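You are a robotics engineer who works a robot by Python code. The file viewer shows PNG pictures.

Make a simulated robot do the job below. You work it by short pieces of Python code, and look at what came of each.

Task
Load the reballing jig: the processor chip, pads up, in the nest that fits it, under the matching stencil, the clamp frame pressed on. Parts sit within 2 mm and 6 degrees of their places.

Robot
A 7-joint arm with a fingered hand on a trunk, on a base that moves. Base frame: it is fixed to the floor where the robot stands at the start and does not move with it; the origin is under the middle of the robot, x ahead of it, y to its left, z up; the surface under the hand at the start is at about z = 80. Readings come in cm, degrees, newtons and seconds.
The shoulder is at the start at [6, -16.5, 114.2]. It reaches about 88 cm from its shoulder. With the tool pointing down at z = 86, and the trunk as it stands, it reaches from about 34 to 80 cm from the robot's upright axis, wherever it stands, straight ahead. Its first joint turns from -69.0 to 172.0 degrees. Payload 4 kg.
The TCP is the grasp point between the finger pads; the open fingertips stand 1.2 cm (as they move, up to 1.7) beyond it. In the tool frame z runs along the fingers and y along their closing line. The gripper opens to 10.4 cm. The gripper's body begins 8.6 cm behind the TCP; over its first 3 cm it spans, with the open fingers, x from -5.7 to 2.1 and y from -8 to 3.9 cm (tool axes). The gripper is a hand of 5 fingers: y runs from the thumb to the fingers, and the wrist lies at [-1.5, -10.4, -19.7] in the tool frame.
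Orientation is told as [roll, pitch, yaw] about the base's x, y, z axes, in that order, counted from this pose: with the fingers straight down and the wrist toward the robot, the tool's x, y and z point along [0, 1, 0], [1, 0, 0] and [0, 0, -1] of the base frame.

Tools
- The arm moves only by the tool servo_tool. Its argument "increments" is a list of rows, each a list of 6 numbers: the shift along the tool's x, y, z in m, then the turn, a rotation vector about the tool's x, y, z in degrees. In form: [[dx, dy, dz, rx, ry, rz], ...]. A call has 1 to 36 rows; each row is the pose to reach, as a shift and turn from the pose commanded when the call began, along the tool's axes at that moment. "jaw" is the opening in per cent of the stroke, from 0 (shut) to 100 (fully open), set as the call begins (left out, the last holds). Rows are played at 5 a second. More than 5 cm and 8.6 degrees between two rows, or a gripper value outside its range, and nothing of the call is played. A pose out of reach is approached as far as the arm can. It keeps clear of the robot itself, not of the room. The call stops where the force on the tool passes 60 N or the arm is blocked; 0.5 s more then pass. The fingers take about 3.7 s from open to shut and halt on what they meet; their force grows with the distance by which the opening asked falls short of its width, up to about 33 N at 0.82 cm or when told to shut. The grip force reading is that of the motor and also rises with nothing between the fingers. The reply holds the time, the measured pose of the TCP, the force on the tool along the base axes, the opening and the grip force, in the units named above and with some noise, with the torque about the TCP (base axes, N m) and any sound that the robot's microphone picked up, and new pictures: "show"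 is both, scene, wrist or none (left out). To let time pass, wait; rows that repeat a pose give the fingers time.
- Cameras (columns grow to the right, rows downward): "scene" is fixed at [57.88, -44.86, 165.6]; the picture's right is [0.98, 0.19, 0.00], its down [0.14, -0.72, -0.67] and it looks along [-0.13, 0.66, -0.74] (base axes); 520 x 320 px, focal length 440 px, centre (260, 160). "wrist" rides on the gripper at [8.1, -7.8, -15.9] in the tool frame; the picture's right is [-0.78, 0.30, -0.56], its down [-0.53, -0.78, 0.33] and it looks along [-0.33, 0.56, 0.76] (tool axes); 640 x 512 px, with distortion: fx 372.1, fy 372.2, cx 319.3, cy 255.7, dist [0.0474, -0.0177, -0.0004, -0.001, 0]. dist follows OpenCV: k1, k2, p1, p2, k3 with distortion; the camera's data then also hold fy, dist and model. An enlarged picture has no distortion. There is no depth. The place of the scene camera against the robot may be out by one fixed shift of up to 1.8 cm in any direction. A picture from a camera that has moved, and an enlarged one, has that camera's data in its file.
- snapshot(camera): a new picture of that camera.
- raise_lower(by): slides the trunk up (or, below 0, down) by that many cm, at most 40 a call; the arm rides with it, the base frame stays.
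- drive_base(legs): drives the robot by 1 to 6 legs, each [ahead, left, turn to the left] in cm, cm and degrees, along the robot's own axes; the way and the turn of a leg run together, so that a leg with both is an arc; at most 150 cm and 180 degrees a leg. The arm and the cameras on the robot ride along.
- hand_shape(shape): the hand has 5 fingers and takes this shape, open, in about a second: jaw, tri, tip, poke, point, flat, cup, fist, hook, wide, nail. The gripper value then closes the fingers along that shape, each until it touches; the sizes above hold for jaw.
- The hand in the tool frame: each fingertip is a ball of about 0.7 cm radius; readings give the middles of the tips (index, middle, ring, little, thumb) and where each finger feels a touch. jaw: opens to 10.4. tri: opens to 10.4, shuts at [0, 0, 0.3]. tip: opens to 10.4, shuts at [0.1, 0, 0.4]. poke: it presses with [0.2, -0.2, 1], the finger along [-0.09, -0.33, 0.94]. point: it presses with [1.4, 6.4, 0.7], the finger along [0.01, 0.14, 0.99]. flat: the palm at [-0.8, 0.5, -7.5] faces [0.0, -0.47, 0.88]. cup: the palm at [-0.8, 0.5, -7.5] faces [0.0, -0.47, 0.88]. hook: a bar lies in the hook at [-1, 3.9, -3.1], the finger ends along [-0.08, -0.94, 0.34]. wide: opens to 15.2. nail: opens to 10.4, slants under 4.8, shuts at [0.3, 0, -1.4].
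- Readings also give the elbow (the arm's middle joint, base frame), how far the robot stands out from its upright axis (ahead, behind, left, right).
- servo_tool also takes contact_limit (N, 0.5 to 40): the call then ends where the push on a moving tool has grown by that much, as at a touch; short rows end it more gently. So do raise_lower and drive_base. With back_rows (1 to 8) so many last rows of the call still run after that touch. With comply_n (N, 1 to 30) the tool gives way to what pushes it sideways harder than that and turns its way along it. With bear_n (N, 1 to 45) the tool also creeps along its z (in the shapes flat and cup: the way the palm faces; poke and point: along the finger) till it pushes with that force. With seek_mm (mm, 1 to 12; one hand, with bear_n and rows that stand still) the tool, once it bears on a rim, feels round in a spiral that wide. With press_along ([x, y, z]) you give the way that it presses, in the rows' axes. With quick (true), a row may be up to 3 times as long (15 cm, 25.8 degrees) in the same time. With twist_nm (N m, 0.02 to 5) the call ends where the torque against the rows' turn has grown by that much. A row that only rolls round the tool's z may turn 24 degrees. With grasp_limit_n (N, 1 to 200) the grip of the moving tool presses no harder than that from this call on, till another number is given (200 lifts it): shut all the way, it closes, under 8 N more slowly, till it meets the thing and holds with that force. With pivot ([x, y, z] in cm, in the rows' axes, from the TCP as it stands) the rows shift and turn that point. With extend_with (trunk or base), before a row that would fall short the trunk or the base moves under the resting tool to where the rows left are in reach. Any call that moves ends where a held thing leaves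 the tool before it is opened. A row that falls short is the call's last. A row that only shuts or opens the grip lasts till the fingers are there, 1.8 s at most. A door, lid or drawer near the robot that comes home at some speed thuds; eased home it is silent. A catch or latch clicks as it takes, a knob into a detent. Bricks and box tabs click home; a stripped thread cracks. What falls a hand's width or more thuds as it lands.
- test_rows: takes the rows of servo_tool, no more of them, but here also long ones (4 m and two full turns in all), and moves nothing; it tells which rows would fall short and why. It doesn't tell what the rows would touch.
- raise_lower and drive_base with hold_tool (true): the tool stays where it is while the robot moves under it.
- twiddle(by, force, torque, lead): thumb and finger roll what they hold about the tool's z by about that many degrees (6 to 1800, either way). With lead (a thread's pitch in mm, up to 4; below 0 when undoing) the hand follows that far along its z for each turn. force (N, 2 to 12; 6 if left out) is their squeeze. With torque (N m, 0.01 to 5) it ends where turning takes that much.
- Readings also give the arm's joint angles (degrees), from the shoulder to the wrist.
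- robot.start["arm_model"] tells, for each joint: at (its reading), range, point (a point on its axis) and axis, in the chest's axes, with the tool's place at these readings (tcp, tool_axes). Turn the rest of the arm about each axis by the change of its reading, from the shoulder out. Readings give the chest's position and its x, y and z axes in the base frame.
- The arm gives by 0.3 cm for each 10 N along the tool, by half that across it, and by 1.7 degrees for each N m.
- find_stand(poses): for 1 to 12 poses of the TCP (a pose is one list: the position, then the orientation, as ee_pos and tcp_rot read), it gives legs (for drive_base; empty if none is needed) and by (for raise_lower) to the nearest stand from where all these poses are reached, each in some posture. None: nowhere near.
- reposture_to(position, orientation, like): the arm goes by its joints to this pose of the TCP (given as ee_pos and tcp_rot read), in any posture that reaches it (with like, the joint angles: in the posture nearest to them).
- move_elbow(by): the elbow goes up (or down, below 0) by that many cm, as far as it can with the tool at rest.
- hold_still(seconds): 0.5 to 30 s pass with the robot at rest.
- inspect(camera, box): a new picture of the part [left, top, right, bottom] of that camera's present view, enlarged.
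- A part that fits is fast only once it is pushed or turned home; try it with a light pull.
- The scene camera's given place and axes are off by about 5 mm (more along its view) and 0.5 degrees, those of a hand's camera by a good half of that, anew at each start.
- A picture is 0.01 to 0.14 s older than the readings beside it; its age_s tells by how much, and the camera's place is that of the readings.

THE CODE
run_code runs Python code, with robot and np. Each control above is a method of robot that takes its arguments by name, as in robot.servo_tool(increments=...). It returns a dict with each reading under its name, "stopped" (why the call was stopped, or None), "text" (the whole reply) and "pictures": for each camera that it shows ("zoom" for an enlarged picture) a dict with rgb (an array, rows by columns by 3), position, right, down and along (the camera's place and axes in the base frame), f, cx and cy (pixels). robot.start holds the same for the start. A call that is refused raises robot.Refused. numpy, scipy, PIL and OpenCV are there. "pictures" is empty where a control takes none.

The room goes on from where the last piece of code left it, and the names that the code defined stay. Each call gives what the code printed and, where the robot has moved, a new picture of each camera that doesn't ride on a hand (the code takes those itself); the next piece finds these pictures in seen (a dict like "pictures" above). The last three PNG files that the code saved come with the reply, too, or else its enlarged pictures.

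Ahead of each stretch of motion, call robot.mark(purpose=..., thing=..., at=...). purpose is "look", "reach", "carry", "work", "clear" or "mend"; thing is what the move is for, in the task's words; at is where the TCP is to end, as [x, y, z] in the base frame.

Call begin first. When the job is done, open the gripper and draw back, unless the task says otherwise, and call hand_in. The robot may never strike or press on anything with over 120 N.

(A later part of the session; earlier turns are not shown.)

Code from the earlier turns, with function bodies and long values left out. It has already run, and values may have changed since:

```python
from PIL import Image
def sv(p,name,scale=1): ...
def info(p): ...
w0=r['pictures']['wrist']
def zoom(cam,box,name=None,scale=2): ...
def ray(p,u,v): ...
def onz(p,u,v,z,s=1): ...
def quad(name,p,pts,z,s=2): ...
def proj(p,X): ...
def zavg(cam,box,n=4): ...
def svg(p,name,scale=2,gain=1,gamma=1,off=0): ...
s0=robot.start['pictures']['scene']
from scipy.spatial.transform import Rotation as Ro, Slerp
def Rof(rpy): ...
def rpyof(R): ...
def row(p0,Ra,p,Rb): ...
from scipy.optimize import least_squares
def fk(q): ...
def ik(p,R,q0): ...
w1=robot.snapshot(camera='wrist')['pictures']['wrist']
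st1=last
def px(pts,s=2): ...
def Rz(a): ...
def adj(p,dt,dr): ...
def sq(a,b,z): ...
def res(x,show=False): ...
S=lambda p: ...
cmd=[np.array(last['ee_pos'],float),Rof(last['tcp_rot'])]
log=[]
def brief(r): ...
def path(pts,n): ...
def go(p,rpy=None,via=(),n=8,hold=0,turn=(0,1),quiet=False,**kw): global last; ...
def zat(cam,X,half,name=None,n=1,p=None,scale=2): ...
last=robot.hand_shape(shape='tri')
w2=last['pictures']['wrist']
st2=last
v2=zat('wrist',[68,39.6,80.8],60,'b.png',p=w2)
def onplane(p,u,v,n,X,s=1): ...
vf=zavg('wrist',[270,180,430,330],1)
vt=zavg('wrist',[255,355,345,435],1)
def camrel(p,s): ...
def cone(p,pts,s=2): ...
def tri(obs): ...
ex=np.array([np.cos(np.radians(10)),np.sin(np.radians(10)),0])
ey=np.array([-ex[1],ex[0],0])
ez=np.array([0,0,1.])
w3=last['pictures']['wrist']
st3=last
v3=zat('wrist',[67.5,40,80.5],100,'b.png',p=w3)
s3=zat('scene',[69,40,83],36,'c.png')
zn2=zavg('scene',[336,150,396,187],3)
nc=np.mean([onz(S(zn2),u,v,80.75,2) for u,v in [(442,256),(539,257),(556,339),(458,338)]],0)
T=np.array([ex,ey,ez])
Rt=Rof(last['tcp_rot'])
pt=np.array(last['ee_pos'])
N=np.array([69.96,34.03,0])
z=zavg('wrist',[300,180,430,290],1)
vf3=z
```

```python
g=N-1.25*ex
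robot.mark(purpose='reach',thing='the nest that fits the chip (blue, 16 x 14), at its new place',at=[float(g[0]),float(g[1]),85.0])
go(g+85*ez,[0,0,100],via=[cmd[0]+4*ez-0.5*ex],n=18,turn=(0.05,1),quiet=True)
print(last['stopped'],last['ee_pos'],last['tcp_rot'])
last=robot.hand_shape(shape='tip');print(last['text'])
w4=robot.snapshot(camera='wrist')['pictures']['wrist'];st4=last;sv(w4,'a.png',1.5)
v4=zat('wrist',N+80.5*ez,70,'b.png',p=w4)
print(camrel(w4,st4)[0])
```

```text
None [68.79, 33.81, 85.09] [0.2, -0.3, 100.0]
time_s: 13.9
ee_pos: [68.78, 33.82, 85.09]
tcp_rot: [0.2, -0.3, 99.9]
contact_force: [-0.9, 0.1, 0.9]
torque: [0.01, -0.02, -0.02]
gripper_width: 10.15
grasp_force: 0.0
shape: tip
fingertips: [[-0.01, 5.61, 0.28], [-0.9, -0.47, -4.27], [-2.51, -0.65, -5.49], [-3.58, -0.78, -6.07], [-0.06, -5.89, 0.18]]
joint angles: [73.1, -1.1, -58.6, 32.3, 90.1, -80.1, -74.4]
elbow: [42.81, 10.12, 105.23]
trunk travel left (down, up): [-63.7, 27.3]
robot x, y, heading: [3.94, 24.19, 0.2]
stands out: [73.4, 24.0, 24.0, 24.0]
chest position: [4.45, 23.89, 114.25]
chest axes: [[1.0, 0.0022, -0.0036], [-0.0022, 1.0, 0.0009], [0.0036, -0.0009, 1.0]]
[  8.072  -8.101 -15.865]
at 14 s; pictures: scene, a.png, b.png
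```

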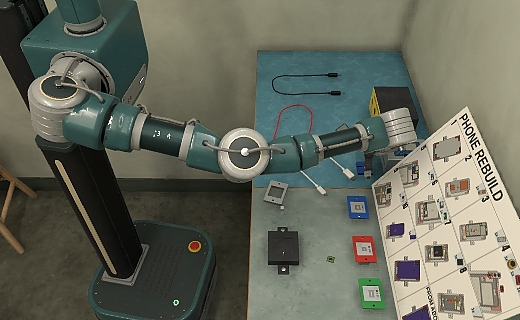

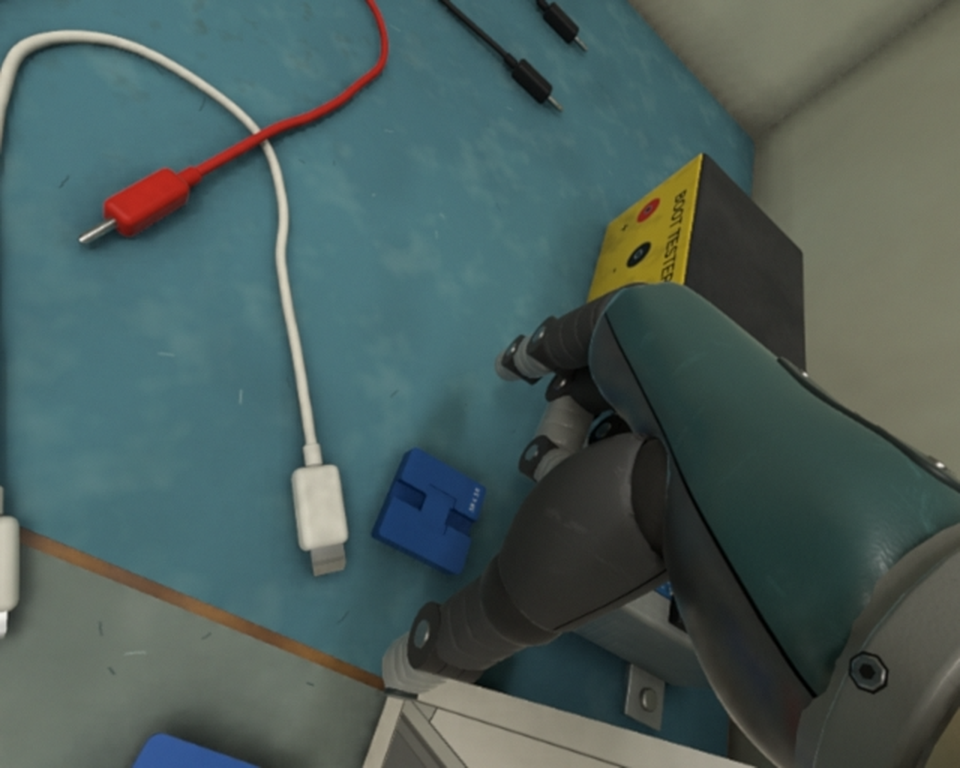

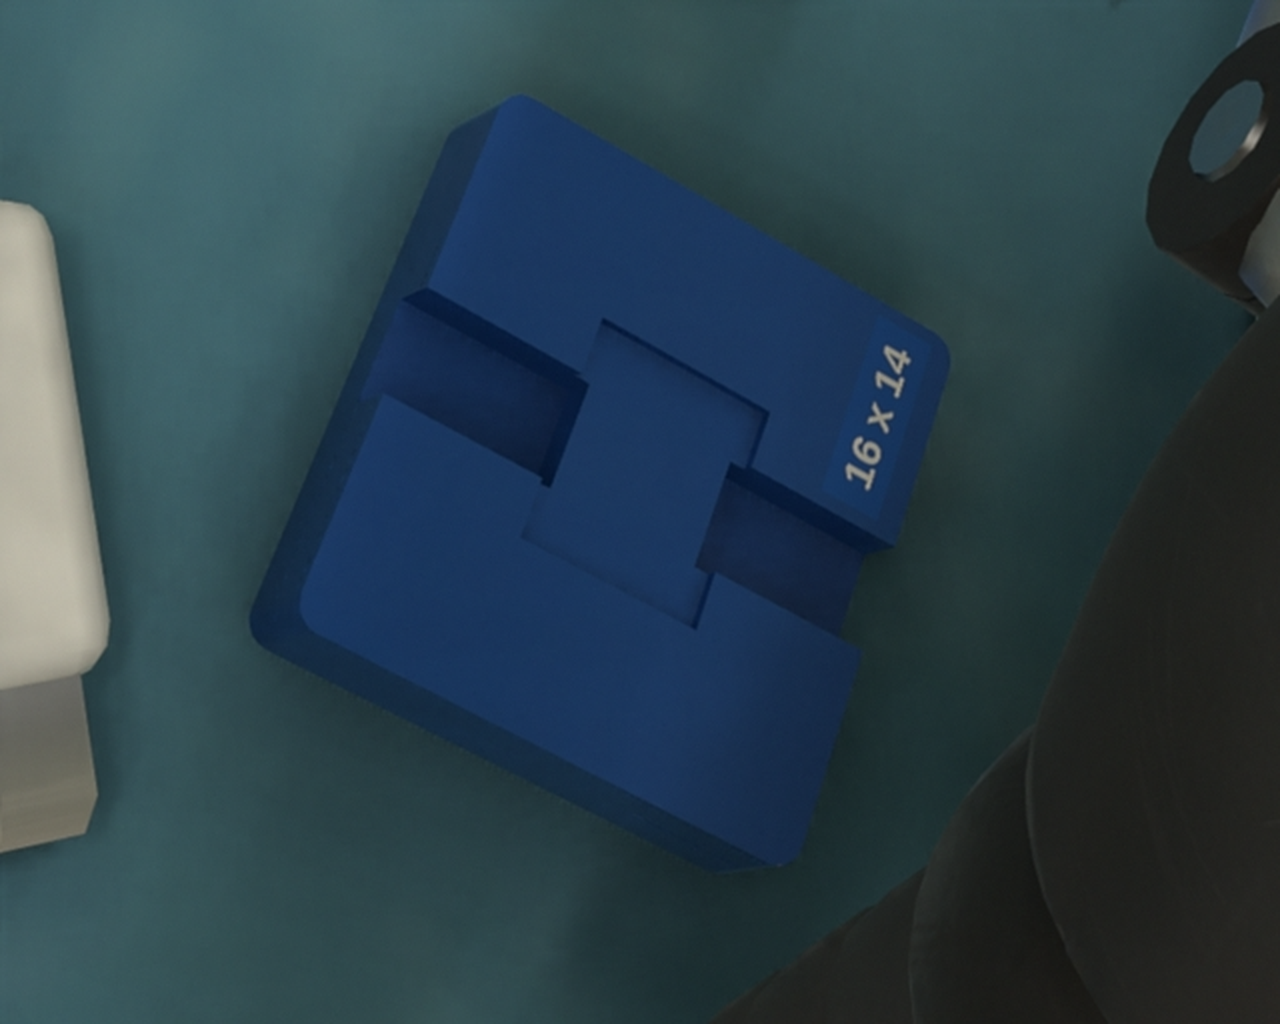

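```python
CA=np.mean([camrel(p,s_)[1] for p,s_ in ((w0,robot.start),(w1,st1),(w2,st2),(w3,st3),(w4,st4))],0)
CA=Ro.from_matrix(CA).as_matrix();CP=np.array([8.1,-7.83,-15.85])
for p,s_ in ((w0,robot.start),(w1,st1),(w2,st2),(w3,st3),(w4,st4)):
    print(Ro.from_matrix(camrel(p,s_)[1]@CA.T).as_rotvec(degrees=True),Rof(s_['tcp_rot'])@(camrel(p,s_)[0]-CP))
def TP(p):
    q=dict(p);q['position']=CP;q['right'],q['down'],q['along']=CA.T;return q
def EP(p,s_=None):
    s_=s_ or last;R=Rof(s_['tcp_rot']);q=dict(p);q['position']=R@CP+s_['ee_pos'];q['right'],q['down'],q['along']=(R@CA).T;return q
for z in (80.5,):
    quad('pocket',EP(v4),[(522,538),(603,318),(770,411),(697,629)],z)
    quad('slot',EP(v4),[(385,393),(429,287),(894,545),(862,653)],z)
    quad('slot v2',EP(v2,st2),[(399,771),(664,180),(769,239),(511,828)],z)
print('plug',T@(onz(EP(v4),97,793,80.3,2)-N),T@(onz(EP(v4),108,635,80.4,2)-N))
print('poster corner',T@(onz(EP(w4),386,697,80.,1.5)-N))
vt4=zavg('wrist',[235,390,335,480],1);sv(vt4,'a.png',2)
vf4=zavg('wrist',[310,205,390,269],1);sv(vf4,'b.png',2)
print(proj(TP(vt4),last['fingertips'][4])*2,proj(TP(vf4),last['fingertips'][0])*2)
```

```text
[-0.009 -0.039  0.057] [ 0.112 -0.27   0.116]
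[-0.     0.052 -0.029] [ 0.236 -0.226  0.116]
[-0.046  0.019  0.043] [ 0.012 -0.158 -0.003]
[0.044 0.031 0.021] [ 0.012 -0.298  0.137]
[ 0.011 -0.063 -0.092] [ 0.074 -0.262  0.013]
pocket centre [69.742 34.57  80.5  ]
   [69.196 33.622 80.5  ] len 1.64 ang 101.1
   [68.879 35.236 80.5  ] len 1.44 ang 11.2
   [70.29  35.516 80.5  ] len 1.64 ang -79.0
   [70.602 33.907 80.5  ] len 1.43 ang -168.6
slot centre [69.742 34.567 80.5  ]
   [67.865 33.803 80.5  ] len 0.79 ang 100.5
   [67.721 34.585 80.5  ] len 3.96 ang 11.0
   [71.61  35.339 80.5  ] len 0.81 ang -78.5
   [71.772 34.543 80.5  ] len 3.98 ang -169.3
slot v2 centre [68.011 40.067 80.5  ]
   [65.979 40.104 80.5  ] len 3.98 ang 10.1
   [69.9   40.805 80.5  ] len 0.81 ang -79.1
   [70.052 40.013 80.5  ] len 4.00 ang -170.4
   [66.112 39.346 80.5  ] len 0.77 ang 100.0
plug [-2.726 -2.87  80.3  ] [-3.105 -2.034 80.4  ]
poster corner [ 0.789 -6.24  80.   ]
[[490.529 669.009]] [[493.984 618.446]]
at 14 s; pictures: a.png, b.png
```

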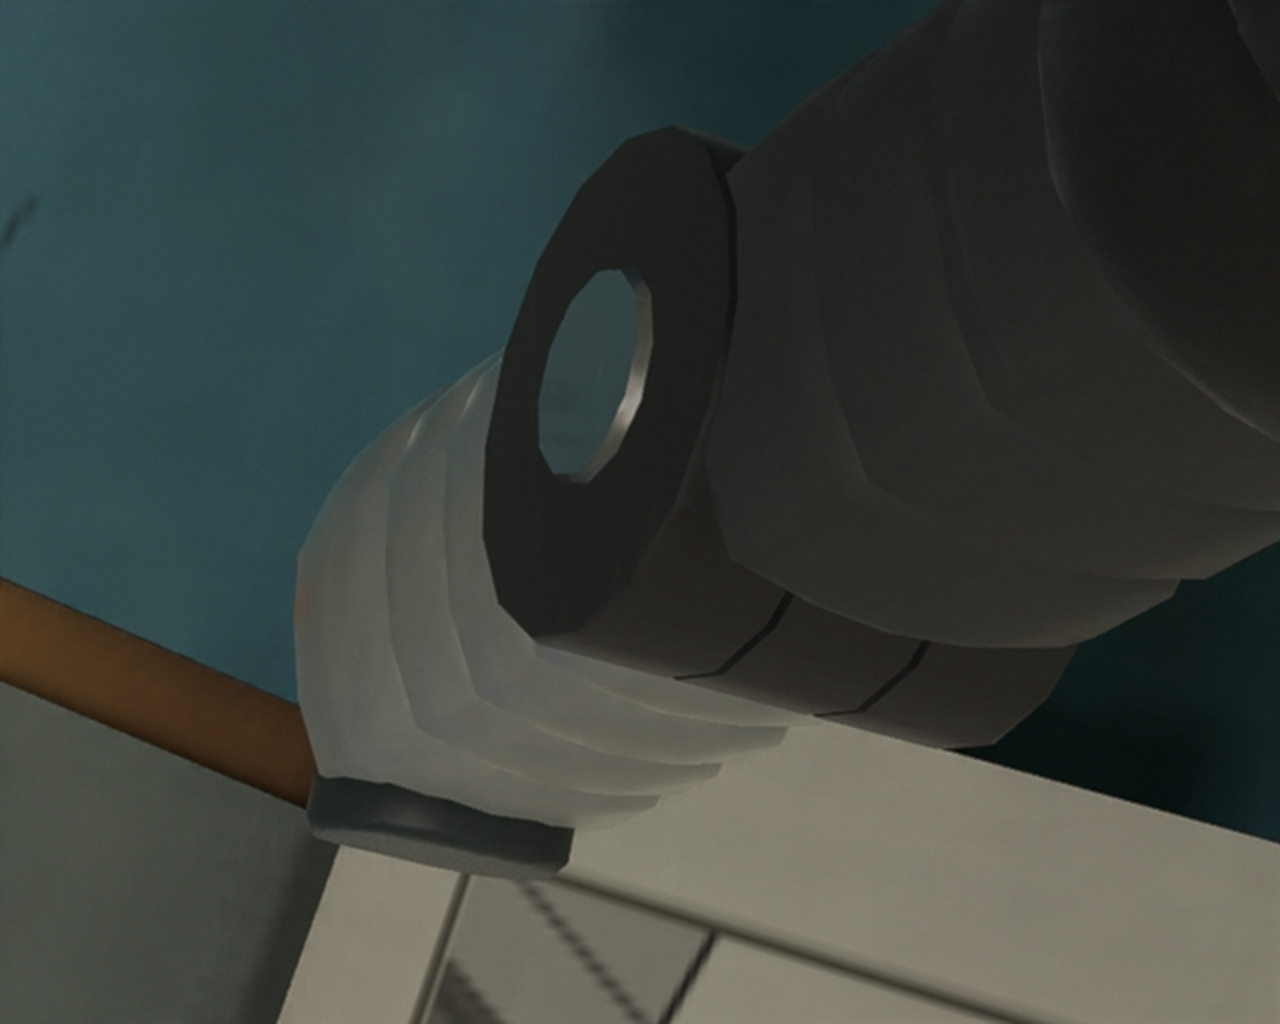

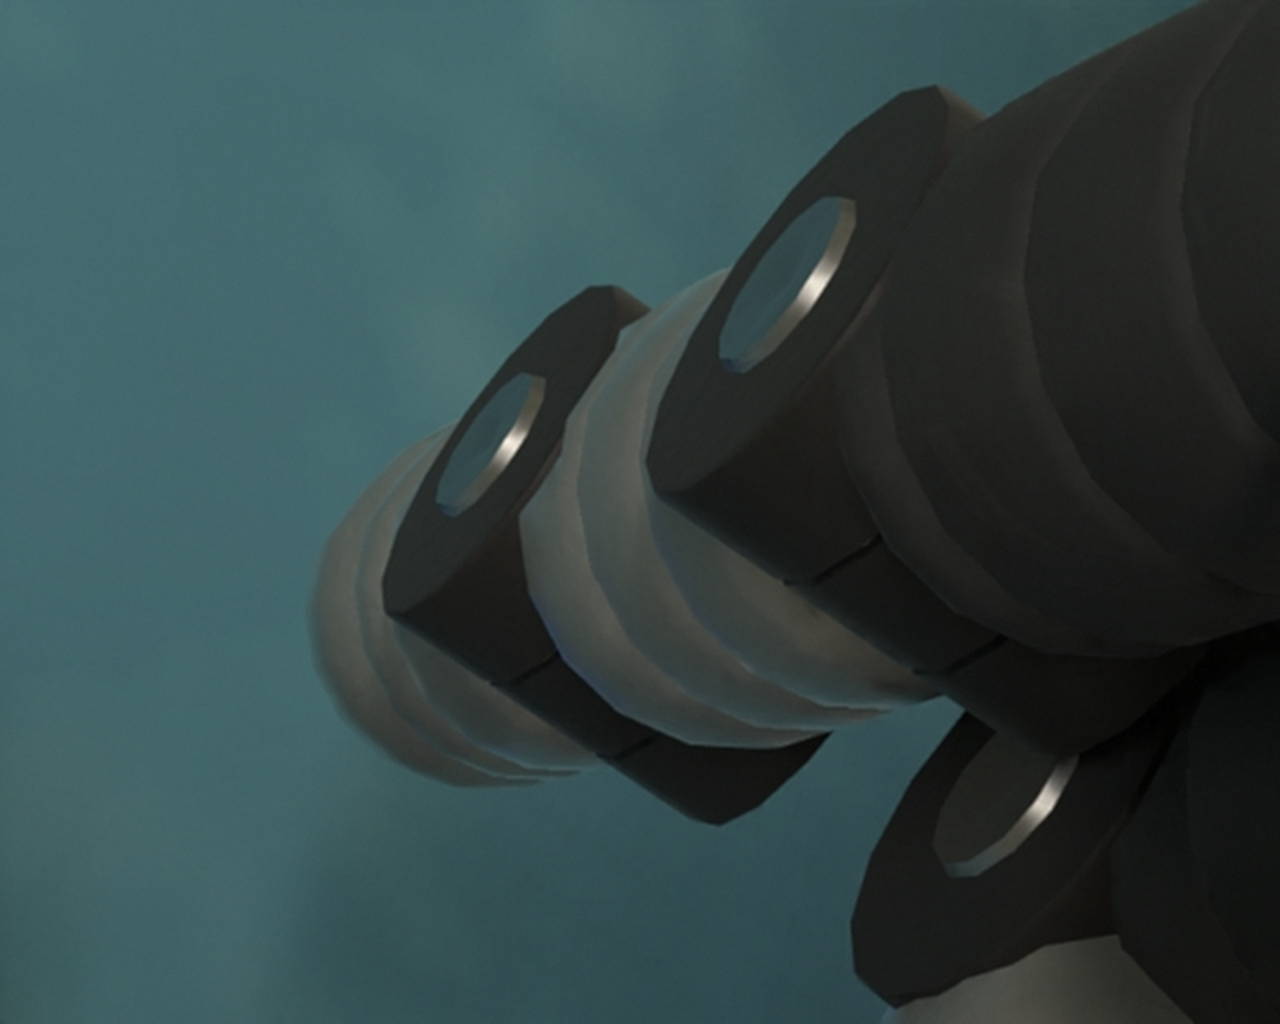

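```python
FO=[(vf,[(352,575),(362,535),(375,625),(400,645),(432,655),(465,649)],st2['fingertips'][0],0),
(vf,[(502,680),(512,715),(535,745),(560,755),(583,759),(620,745),(645,720),(508,645)],st2['fingertips'][1],0),
(vt,[(297,460),(310,375),(330,325),(370,275),(430,238),(302,540)],st2['fingertips'][4],1),
(vf3,[(158,640),(170,602),(163,690),(182,724),(225,752),(280,759),(325,739)],st3['fingertips'][0],0),
(vf3,[(361,800),(367,750),(377,848),(415,884),(463,896),(512,886),(555,855)],st3['fingertips'][1],0),
(vt4,[(294,620),(299,552),(330,490),(380,437),(300,705),(316,770)],st4['fingertips'][4],1),
(vf4,[(308,615),(328,537),(317,670),(345,720),(390,760),(450,785),(370,478)],st4['fingertips'][0],0)]
CP0=np.array([8.1,-7.8,-15.9]);CA0=CA.copy()
def rc(x,show=False):
    out=[]
    for p,pts,c,k in FO:
        q=dict(p);q['position']=CP0+x[:3];q['right'],q['down'],q['along']=(Ro.from_rotvec(x[3:6],degrees=True).as_matrix()@CA0).T
        e=[]
        for uv in px(pts):
            o,d=ray(q,*uv);e.append(np.linalg.norm(np.cross(np.array(c)-o,d))-x[6+k])
        if show: print(np.round(e,2))
        out+=list(np.array(e)/.04)
    return np.r_[out,x[:3]/.35,x[3:6]/.3,(x[6]-.68)/.03,(x[7]-.8)/.05]
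s=least_squares(rc,[0,0,0,0,0,0,.68,.8]);rc(s.x,True);print(s.x,np.sqrt(np.diag(np.linalg.inv(s.jac.T@s.jac))))
CP=CP0+s.x[:3];CA=Ro.from_rotvec(s.x[3:6],degrees=True).as_matrix()@CA0
for z in (80.75,):
    quad('slot',EP(v4),[(385,393),(429,287),(894,545),(862,653)],z)
    quad('slot v2',EP(v2,st2),[(399,771),(664,180),(769,239),(511,828)],z)
```

```text
[-0.04 -0.05 -0.05 -0.02  0.03  0.05]
[ 0.06  0.01 -0.02 -0.06 -0.07 -0.11 -0.1   0.1 ]
[ 0.01 -0.   -0.01 -0.02 -0.05  0.06]
[-0.09 -0.11 -0.05 -0.    0.04  0.09  0.1 ]
[0.02 0.03 0.02 0.02 0.01 0.01 0.04]
[-0.02  0.02  0.01 -0.   -0.01  0.02]
[ 0.04  0.04  0.03  0.01 -0.02 -0.03  0.06]
[ 0.234 -0.182 -0.231  0.161 -0.225  0.101  0.675  0.826] [0.097 0.085 0.096 0.265 0.278 0.207 0.011 0.028]
slot centre [69.662 34.341 80.75 ]
   [67.777 33.576 80.75 ] len 0.80 ang 100.5
   [67.633 34.358 80.75 ] len 3.98 ang 11.0
   [71.538 35.114 80.75 ] len 0.81 ang -78.5
   [71.699 34.317 80.75 ] len 3.99 ang -169.3
slot v2 centre [67.776 40.144 80.75 ]
   [65.742 40.184 80.75 ] len 3.99 ang 10.1
   [69.666 40.882 80.75 ] len 0.81 ang -79.1
   [69.818 40.088 80.75 ] len 4.00 ang -170.4
   [65.876 39.423 80.75 ] len 0.77 ang 100.0
at 14 s; pictures: none, as the robot has not moved
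```

```python
g=np.array([68.34,34.09,0])
robot.mark(purpose='reach',thing='the nest that fits the chip (blue, 16 x 14)',at=[68.34,34.09,81.0])
go(g+82.0*ez,[-0.2,0.3,100.9],n=9,jaw=50,show='wrist')
w5=last['pictures']['wrist'];st5=last
v5=zavg('wrist',[255,245,415,415],1);sv(v5,'a.png',2)
```

```text
cmd [68.34 34.09 82.  ] [ -0.2   0.3 100.9] stopped None
time_s: 16.5
ee_pos: [68.47, 33.98, 82.03]
tcp_rot: [0.0, 0.0, 101.1]
contact_force: [0.6, -0.7, -0.4]
torque: [0.02, 0.01, -0.02]
gripper_width: 5.03
grasp_force: 0.0
shape: tip
fingertips: [[-0.01, 3.24, 0.47], [-0.9, -0.32, -4.72], [-2.51, -0.65, -5.49], [-3.78, -0.83, -6.16], [-0.04, -3.39, 0.28]]
joint angles: [74.0, -1.3, -70.6, 29.4, 101.2, -75.4, -78.4]
joints allow a turn about the tool's z of: [170.0, 0.0]
at 17 s; pictures: scene, a.png
```

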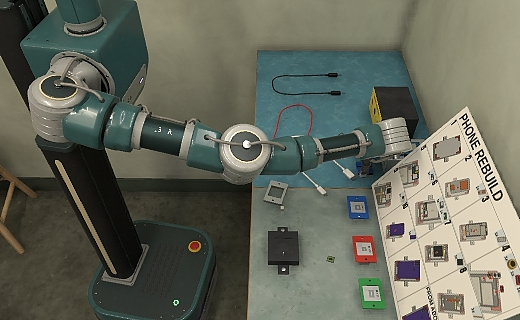

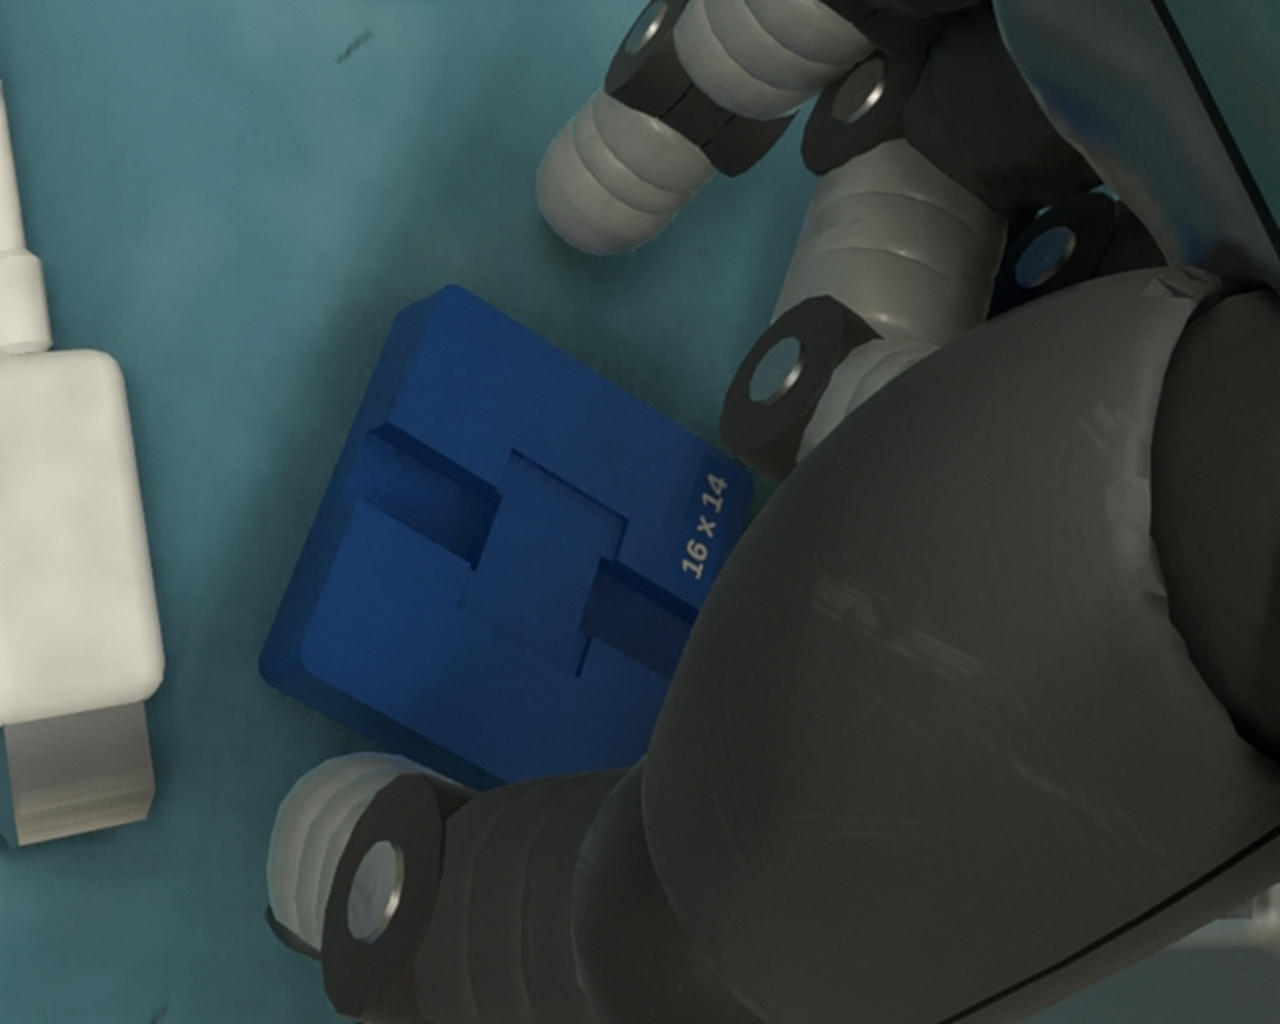

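```python
from scipy.ndimage import map_coordinates, gaussian_filter
from PIL import ImageDraw
def nest_lines(a=2.0,px_=.72,py=.82,sw=.4,h=.8,bottom=()):
    L=[]
    for sg in (1,-1):
        L.append([[-a+.25,sg*a,0],[a-.25,sg*a,0]]);L.append([[-px_+.05,sg*py,0],[px_-.05,sg*py,0]])
        for s2_ in (1,-1):
            L.append([[sg*a,s2_*(sw+.05),0],[sg*a,s2_*(a-.25),0]]);L.append([[sg*(px_+.05),s2_*sw,0],[sg*(a-.05),s2_*sw,0]])
            L.append([[sg*px_,s2_*(sw+.04),0],[sg*px_,s2_*(py-.04),0]])
    if 'x-' in bottom: L.append([[-a,-a+.25,-h],[-a,a-.25,-h]])
    if 'y-' in bottom: L.append([[-a+.25,-a,-h],[a-.25,-a,-h]])
    if 'y+' in bottom: L.append([[-a+.25,a,-h],[a-.25,a,-h]])
    return np.array(L,float)
def place(L,x): return L@Ro.from_euler('xyz',x[3:6],degrees=True).as_matrix().T+x[:3]
def edges(p,W,rad,step=.06,thr=.5,mask=None):
    im=np.stack([gaussian_filter(np.asarray(p['rgb'],float)[...,c],.8) for c in range(3)]);H,Wd=im.shape[1:];out=[]
    for i,(a,b) in enumerate(W):
        n=max(3,int(np.linalg.norm(b-a)/step));U=proj(p,np.linspace(a,b,n));t=U[-1]-U[0];t/=np.linalg.norm(t);nn=np.array([-t[1],t[0]])
        ds=np.arange(-rad-1,rad+1.01,.25)
        for u in U:
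            if not(rad+2<u[0]<Wd-rad-3 and rad+2<u[1]<H-rad-3): continue
            if mask is not None and mask[int(u[1]),int(u[0])]: continue
            pr=np.mean([[map_coordinates(im[c],(u+k*t+ds[:,None]*nn)[:,::-1].T,order=1) for c in range(3)] for k in(-2,-1,0,1,2)],0)
            gm=np.linalg.norm(pr[:,8:]-pr[:,:-8],axis=0)/2;dd=ds[4:-4]
            pk=[j for j in range(1,len(gm)-1) if gm[j]>=gm[j-1] and gm[j]>=gm[j+1] and gm[j]>max(thr,.4*gm.max())]
            if pk: j=min(pk,key=lambda j:abs(dd[j]));out.append((i,*(u+dd[j]*nn)))
    return np.array(out).reshape(-1,3)
def lres(p,W,E):
    A=proj(p,W[:,0]);B=proj(p,W[:,1]);t=B-A;t/=np.linalg.norm(t,axis=1)[:,None];i=E[:,0].astype(int);d=E[:,1:]-A[i]
    return d[:,0]*t[i,1]-d[:,1]*t[i,0]
def fit(p,L,x0,sig,rads=(6,3,2),mask=None,name=None,thr=.5,xp=None):
    x=np.array(x0,float);xp=x.copy() if xp is None else np.array(xp,float);sig=np.array(sig,float)
    Lf=(lambda x:place(L(*x[6:]),x)) if callable(L) else (lambda x:place(L,x))
    for rad in rads:
        E=edges(p,Lf(x),rad,mask=mask,thr=thr)
        def f(x):
            r=lres(p,Lf(x),E);c=rad/4
            return np.r_[np.sign(r)*c*np.sqrt(np.log1p((r/c)**2)),(x-xp)/sig]
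        s=least_squares(f,x,x_scale=np.minimum(sig,1));x=s.x
    r=lres(p,Lf(x),E);print('fit',x,'n',len(r),'med',np.median(abs(r)).round(2))
    if name: draw(p,[Lf(x)],name,E)
    return x
def draw(p,Ws,name,E=None,gain=1.5):
    im=Image.fromarray(np.clip(np.asarray(p['rgb'],float)*gain,0,255).astype('uint8'));im=im.resize((im.width*2,im.height*2),Image.LANCZOS);d=ImageDraw.Draw(im)
    for W,c in zip(Ws,['red','yellow','cyan','lime']):
        for l in W: d.line([tuple(q) for q in (proj(p,l)+.5)*2-.5],fill=c)
    im.save(name)
def polymask(p,polys,s=2):
    im=Image.new('L',p['rgb'].shape[1::-1]);d=ImageDraw.Draw(im)
    for q in polys: d.polygon([(u/s,v/s) for u,v in q],fill=1)
    return np.array(im)>0
x4=fit(EP(v4,st4),lambda a,b,c,h:nest_lines(2,a,b,c,h,('x-','y-')),[69.66,34.34,80.75,0,0,10.9,.72,.82,.4,.8],[1,1,1,3,3,3,.05,.05,.05,.1],name='b.png')
m5=polymask(v5,[[(250,740),(400,740),(480,780),(635,750),(690,590),(750,500),(715,440),(720,380),(1280,200),(1280,1024),(250,1024)]])
c=np.mean([onz(EP(v5),u,v,80.75,2) for u,v in [(456,606),(512,448),(629,519),(580,678)]],0)
x5=fit(EP(v5),nest_lines(2,*x4[6:],('x-','y-')),[*c,0,0,10.9],[1,1,1,3,3,3],mask=m5,name='a.png')
```

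```text
fit [69.656 34.343 80.742  0.187 -0.253 10.869  0.725  0.826  0.394  0.791] n 456 med 0.01
fit [69.674 34.284 80.614  0.226 -0.253 10.938] n 330 med 0.0
at 17 s; pictures: b.png, a.png
```

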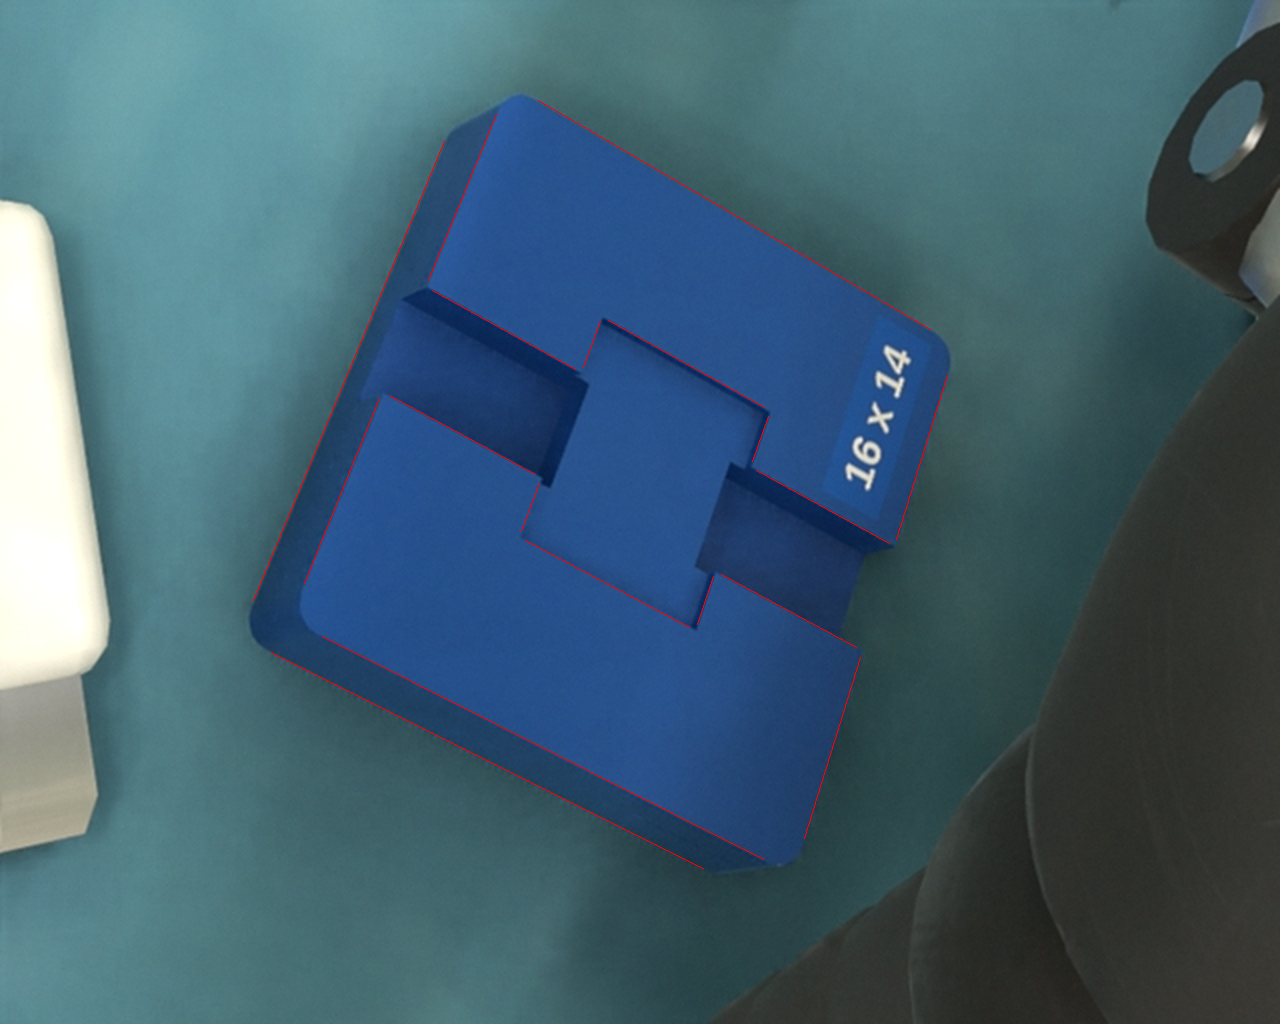

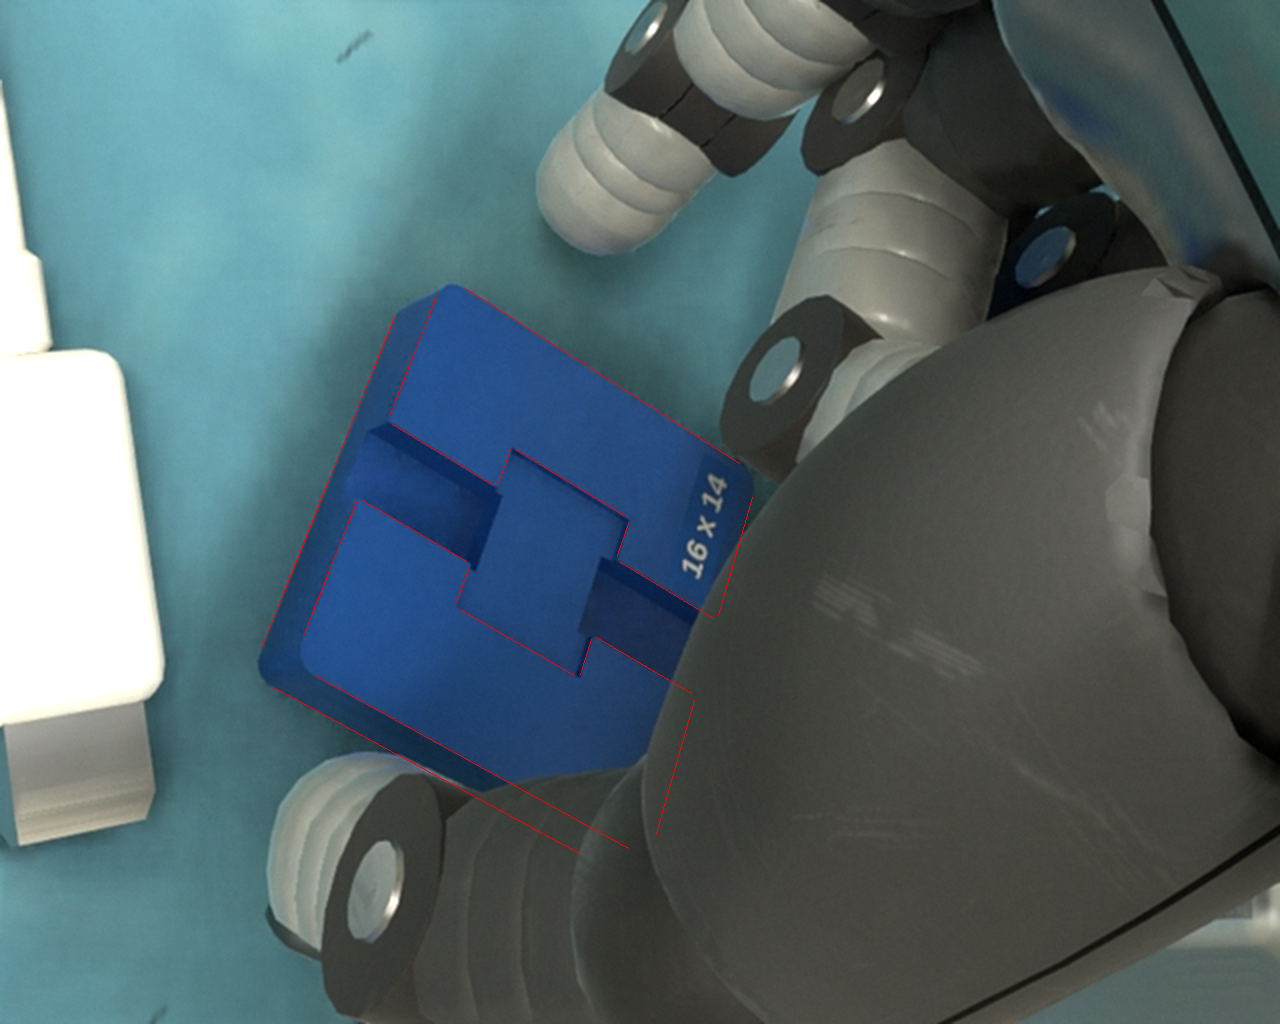

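```python
def lin(p,n,rpy=None,hold=0,first=None,quiet=False,**kw):
    "even rows; 'first' = pose reached in the first row(s)"
    global last
    Rb=cmd[1] if rpy is None else (Rof(rpy) if np.ndim(rpy)==1 else rpy)
    rv=Ro.from_matrix(cmd[1].T@Rb).as_rotvec(degrees=True)
    if first is None: P=np.linspace(cmd[0],p,n+1)[1:];s=np.arange(1,n+1)/n
    else: P=np.r_[[(cmd[0]+first)/2],np.linspace(first,p,n+1)];s=np.r_[.5,np.ones(n+1)]
    rows=[[float(v) for v in np.r_[cmd[1].T@(q-cmd[0])/100,rv*a]] for q,a in zip(P,s)];rows+=[rows[-1]]*hold
    off=np.array(last['ee_pos'])-cmd[0]
    last=robot.servo_tool(increments=rows,**kw)
    if last['stopped'] or 'bear_n' in kw or 'comply_n' in kw: cmd[0]=np.array([p[0],p[1],last['ee_pos'][2]-off[2]],float)
    else: cmd[0]=np.array(p,float)
    cmd[1]=Rb;log.append((cmd[0].copy(),rpyof(cmd[1]),last))
    if not quiet: print('cmd',cmd[0],rpyof(cmd[1]),'stopped',last['stopped']);brief(last)
    return last
NL=lambda b:nest_lines(2,.725,.825,.397,.795,b)
g=cmd[0]-.08*ex+.07*ey;g[2]=0
lin(g+80.6*ez,8,first=g+81.4*ez,contact_limit=2)
v6=zavg('wrist',[255,245,415,415],1);st6=last
x6=fit(EP(v6),NL(('x-','y-')),x5,[1,1,1,3,3,3],rads=(12,6,3,2),mask=m5,name='a.png')
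```

```text
cmd [68.249 34.145 81.21 ] [ -0.2   0.3 100.9] stopped stopped in row 7: the force on the tool changed by as much as was asked; the commanded pose now lies on the row's line, as far along as the tool got
time_s: 18.4
ee_pos: [68.31, 34.27, 81.24]
tcp_rot: [0.0, 0.0, 101.1]
contact_force: [0.5, 0.1, 0.3]
torque: [0.02, 0.02, 0.02]
gripper_width: 5.06
grasp_force: 0.1
shape: tip
fingertips: [[-0.01, 3.24, 0.47], [-0.9, -0.32, -4.72], [-2.51, -0.65, -5.49], [-3.78, -0.83, -6.16], [-0.04, -3.39, 0.28]]
joint angles: [74.4, -1.2, -75.6, 29.1, 106.0, -73.5, -79.1]
joints allow a turn about the tool's z of: [170.0, 0.0]
stopped in row 7: the force on the tool changed by as much as was asked; the commanded pose now lies on the row's line, as far along as the tool got
fit [69.72  34.382 80.732  0.263 -0.34  10.925] n 280 med 0.02
at 18 s; pictures: scene, a.png
```

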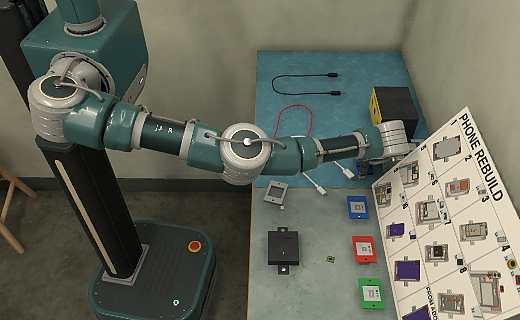

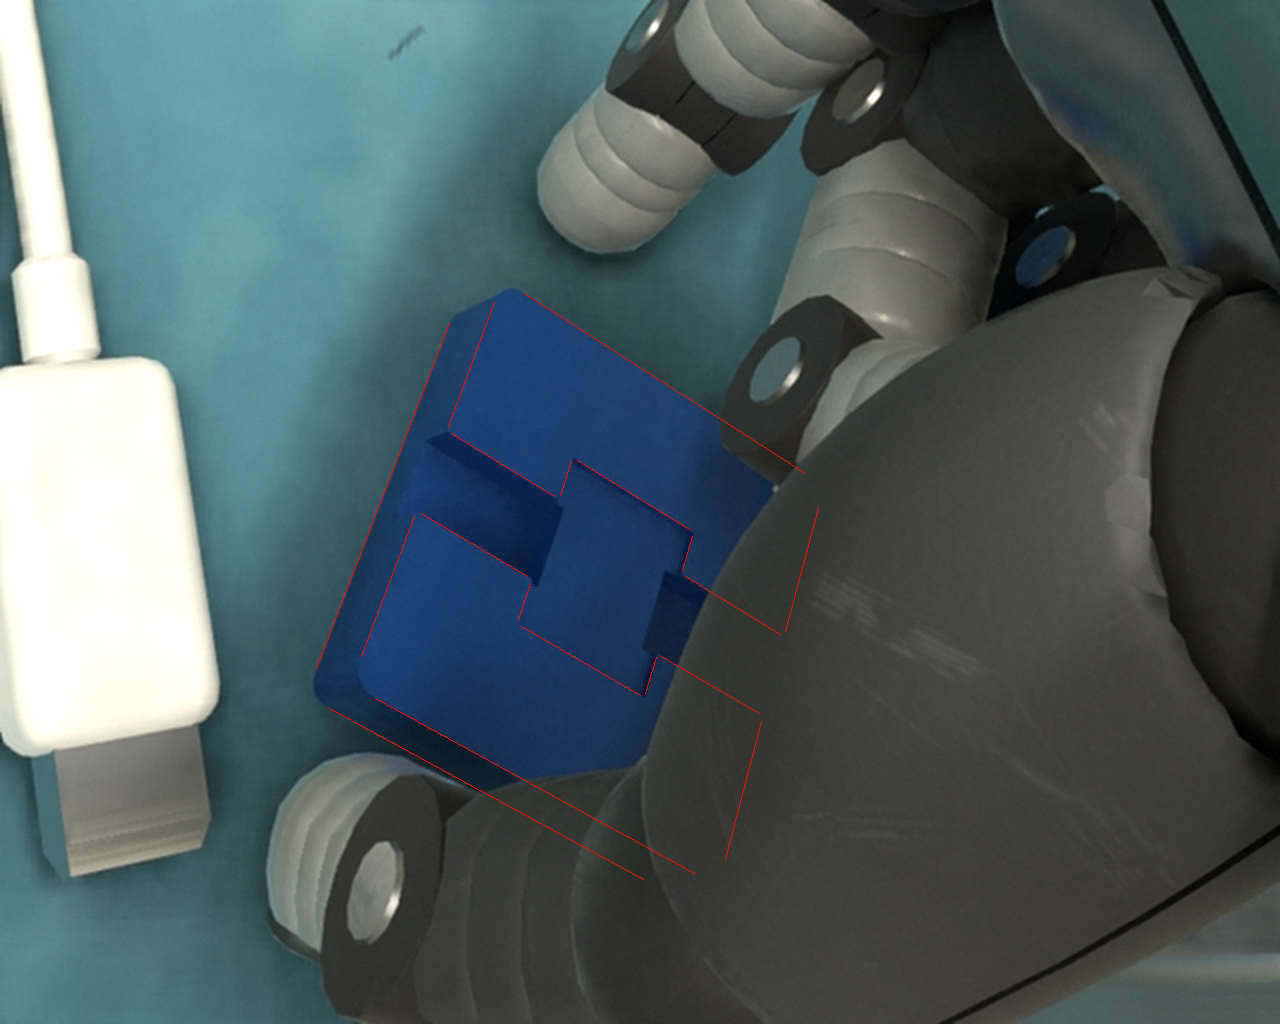

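```python
robot.mark(purpose='reach',thing='the nest that fits the chip (blue, 16 x 14)',at=[68.4,34.15,81.12])
lin(cmd[0]+.07*ex-.12*ey-.11*ez,2,hold=5,jaw=0,grasp_limit_n=10)
v7=zavg('wrist',[255,245,415,415],1);st7=last
m7=polymask(v5,[[(250,700),(400,690),(480,750),(635,730),(690,590),(750,500),(715,440),(720,380),(1280,200),(1280,1024),(250,1024)],[(505,200),(530,290),(590,310),(660,280),(700,150)]])
x7=fit(EP(v7),NL(('x-',)),x6,[1,1,1,3,3,3],rads=(12,6,3,2),mask=m7,name='a.png')
```

```text
cmd [68.339 34.039 81.1  ] [ -0.2   0.3 100.9] stopped None
time_s: 20.7
ee_pos: [68.43, 34.14, 81.21]
tcp_rot: [0.0, -0.1, 101.1]
contact_force: [-1.2, 1.6, 4.6]
mean force: [-0.83, 0.73, 4.32]
torque: [0.01, 0.06, 0.0]
gripper_width: 3.56
grasp_force: 10.2
shape: tip
fingertips: [[0.15, 2.39, 0.39], [-0.87, -0.3, -5.82], [-2.59, -0.65, -6.57], [-3.64, -0.61, -7.01], [0.03, -2.46, 0.31]]
touch: [[0.05, 2.1, 0.5], -, -, -, [-0.01, -2.07, 0.36]]
joint angles: [74.5, -1.9, -75.3, 27.3, 106.2, -73.9, -80.2]
joints allow a turn about the tool's z of: [170.0, 0.0]
fit [69.703 34.446 80.703  0.191 -0.477 11.062] n 243 med 0.04
at 21 s; pictures: scene, a.png
```

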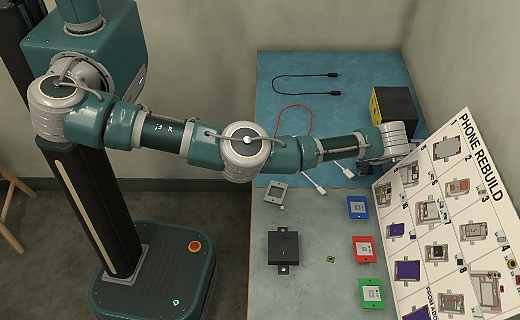

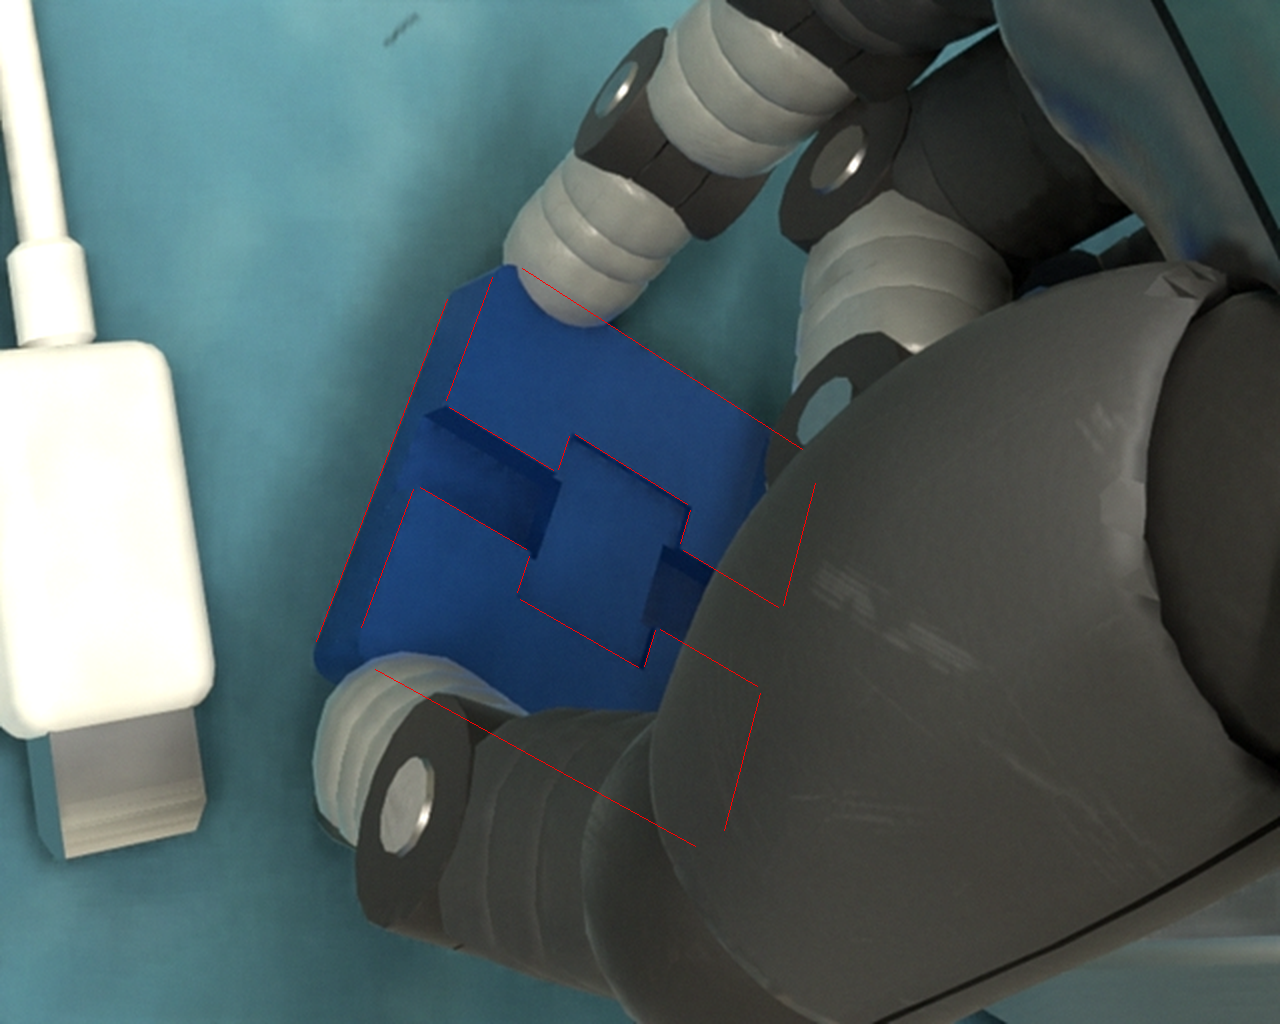

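```python
def pose2(x): return x[:3],Ro.from_euler('xyz',x[3:6],degrees=True).as_matrix()
def carry(x,sa,sb):
    Ra,Rb=Rof(sa['tcp_rot']),Rof(sb['tcp_rot']);p,R=pose2(np.array(x))
    return np.r_[Rb@Ra.T@(p-sa['ee_pos'])+sb['ee_pos'],Ro.from_matrix(Rb@Ra.T@R).as_euler('xyz',degrees=True)]
robot.mark(purpose='carry',thing='the nest, into the reballing jig',at=[51.7,5.9,83.0])
go(cmd[0]+2.5*ez,n=5)
v8=zavg('wrist',[255,245,415,415],1);st8=last
print(carry(x7,st7,st8))
x8=fit(EP(v8),NL(('x-',)),carry(x7,st7,st8),[1,1,1,9,9,9],rads=(12,6,3,2),mask=m7,name='a.png')
```

```text
cmd [68.339 34.039 83.6  ] [ -0.2   0.3 100.9] stopped None
time_s: 22.1
ee_pos: [68.45, 34.04, 83.58]
tcp_rot: [0.0, 0.0, 101.1]
contact_force: [-0.8, -0.8, -0.3]
torque: [0.01, 0.03, -0.02]
gripper_width: 2.76
grasp_force: 9.5
shape: tip
fingertips: [[0.11, 1.77, 0.38], [-0.87, -0.3, -5.82], [-2.51, -0.42, -6.46], [-3.68, -0.66, -7.04], [0.05, -1.89, 0.2]]
touch: [[-0.4, 1.88, 1.03], -, -, -, [-0.49, -2.05, 0.94]]
joint angles: [75.9, 0.4, -74.7, 32.4, 105.5, -74.8, -76.4]
joints allow a turn about the tool's z of: [170.0, 0.0]
[69.723 34.345 83.073  0.091 -0.477 11.063]
fit [69.884 34.535 82.763  0.884 -1.088 12.05 ] n 142 med 0.38
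at 22 s; pictures: scene, a.png
```

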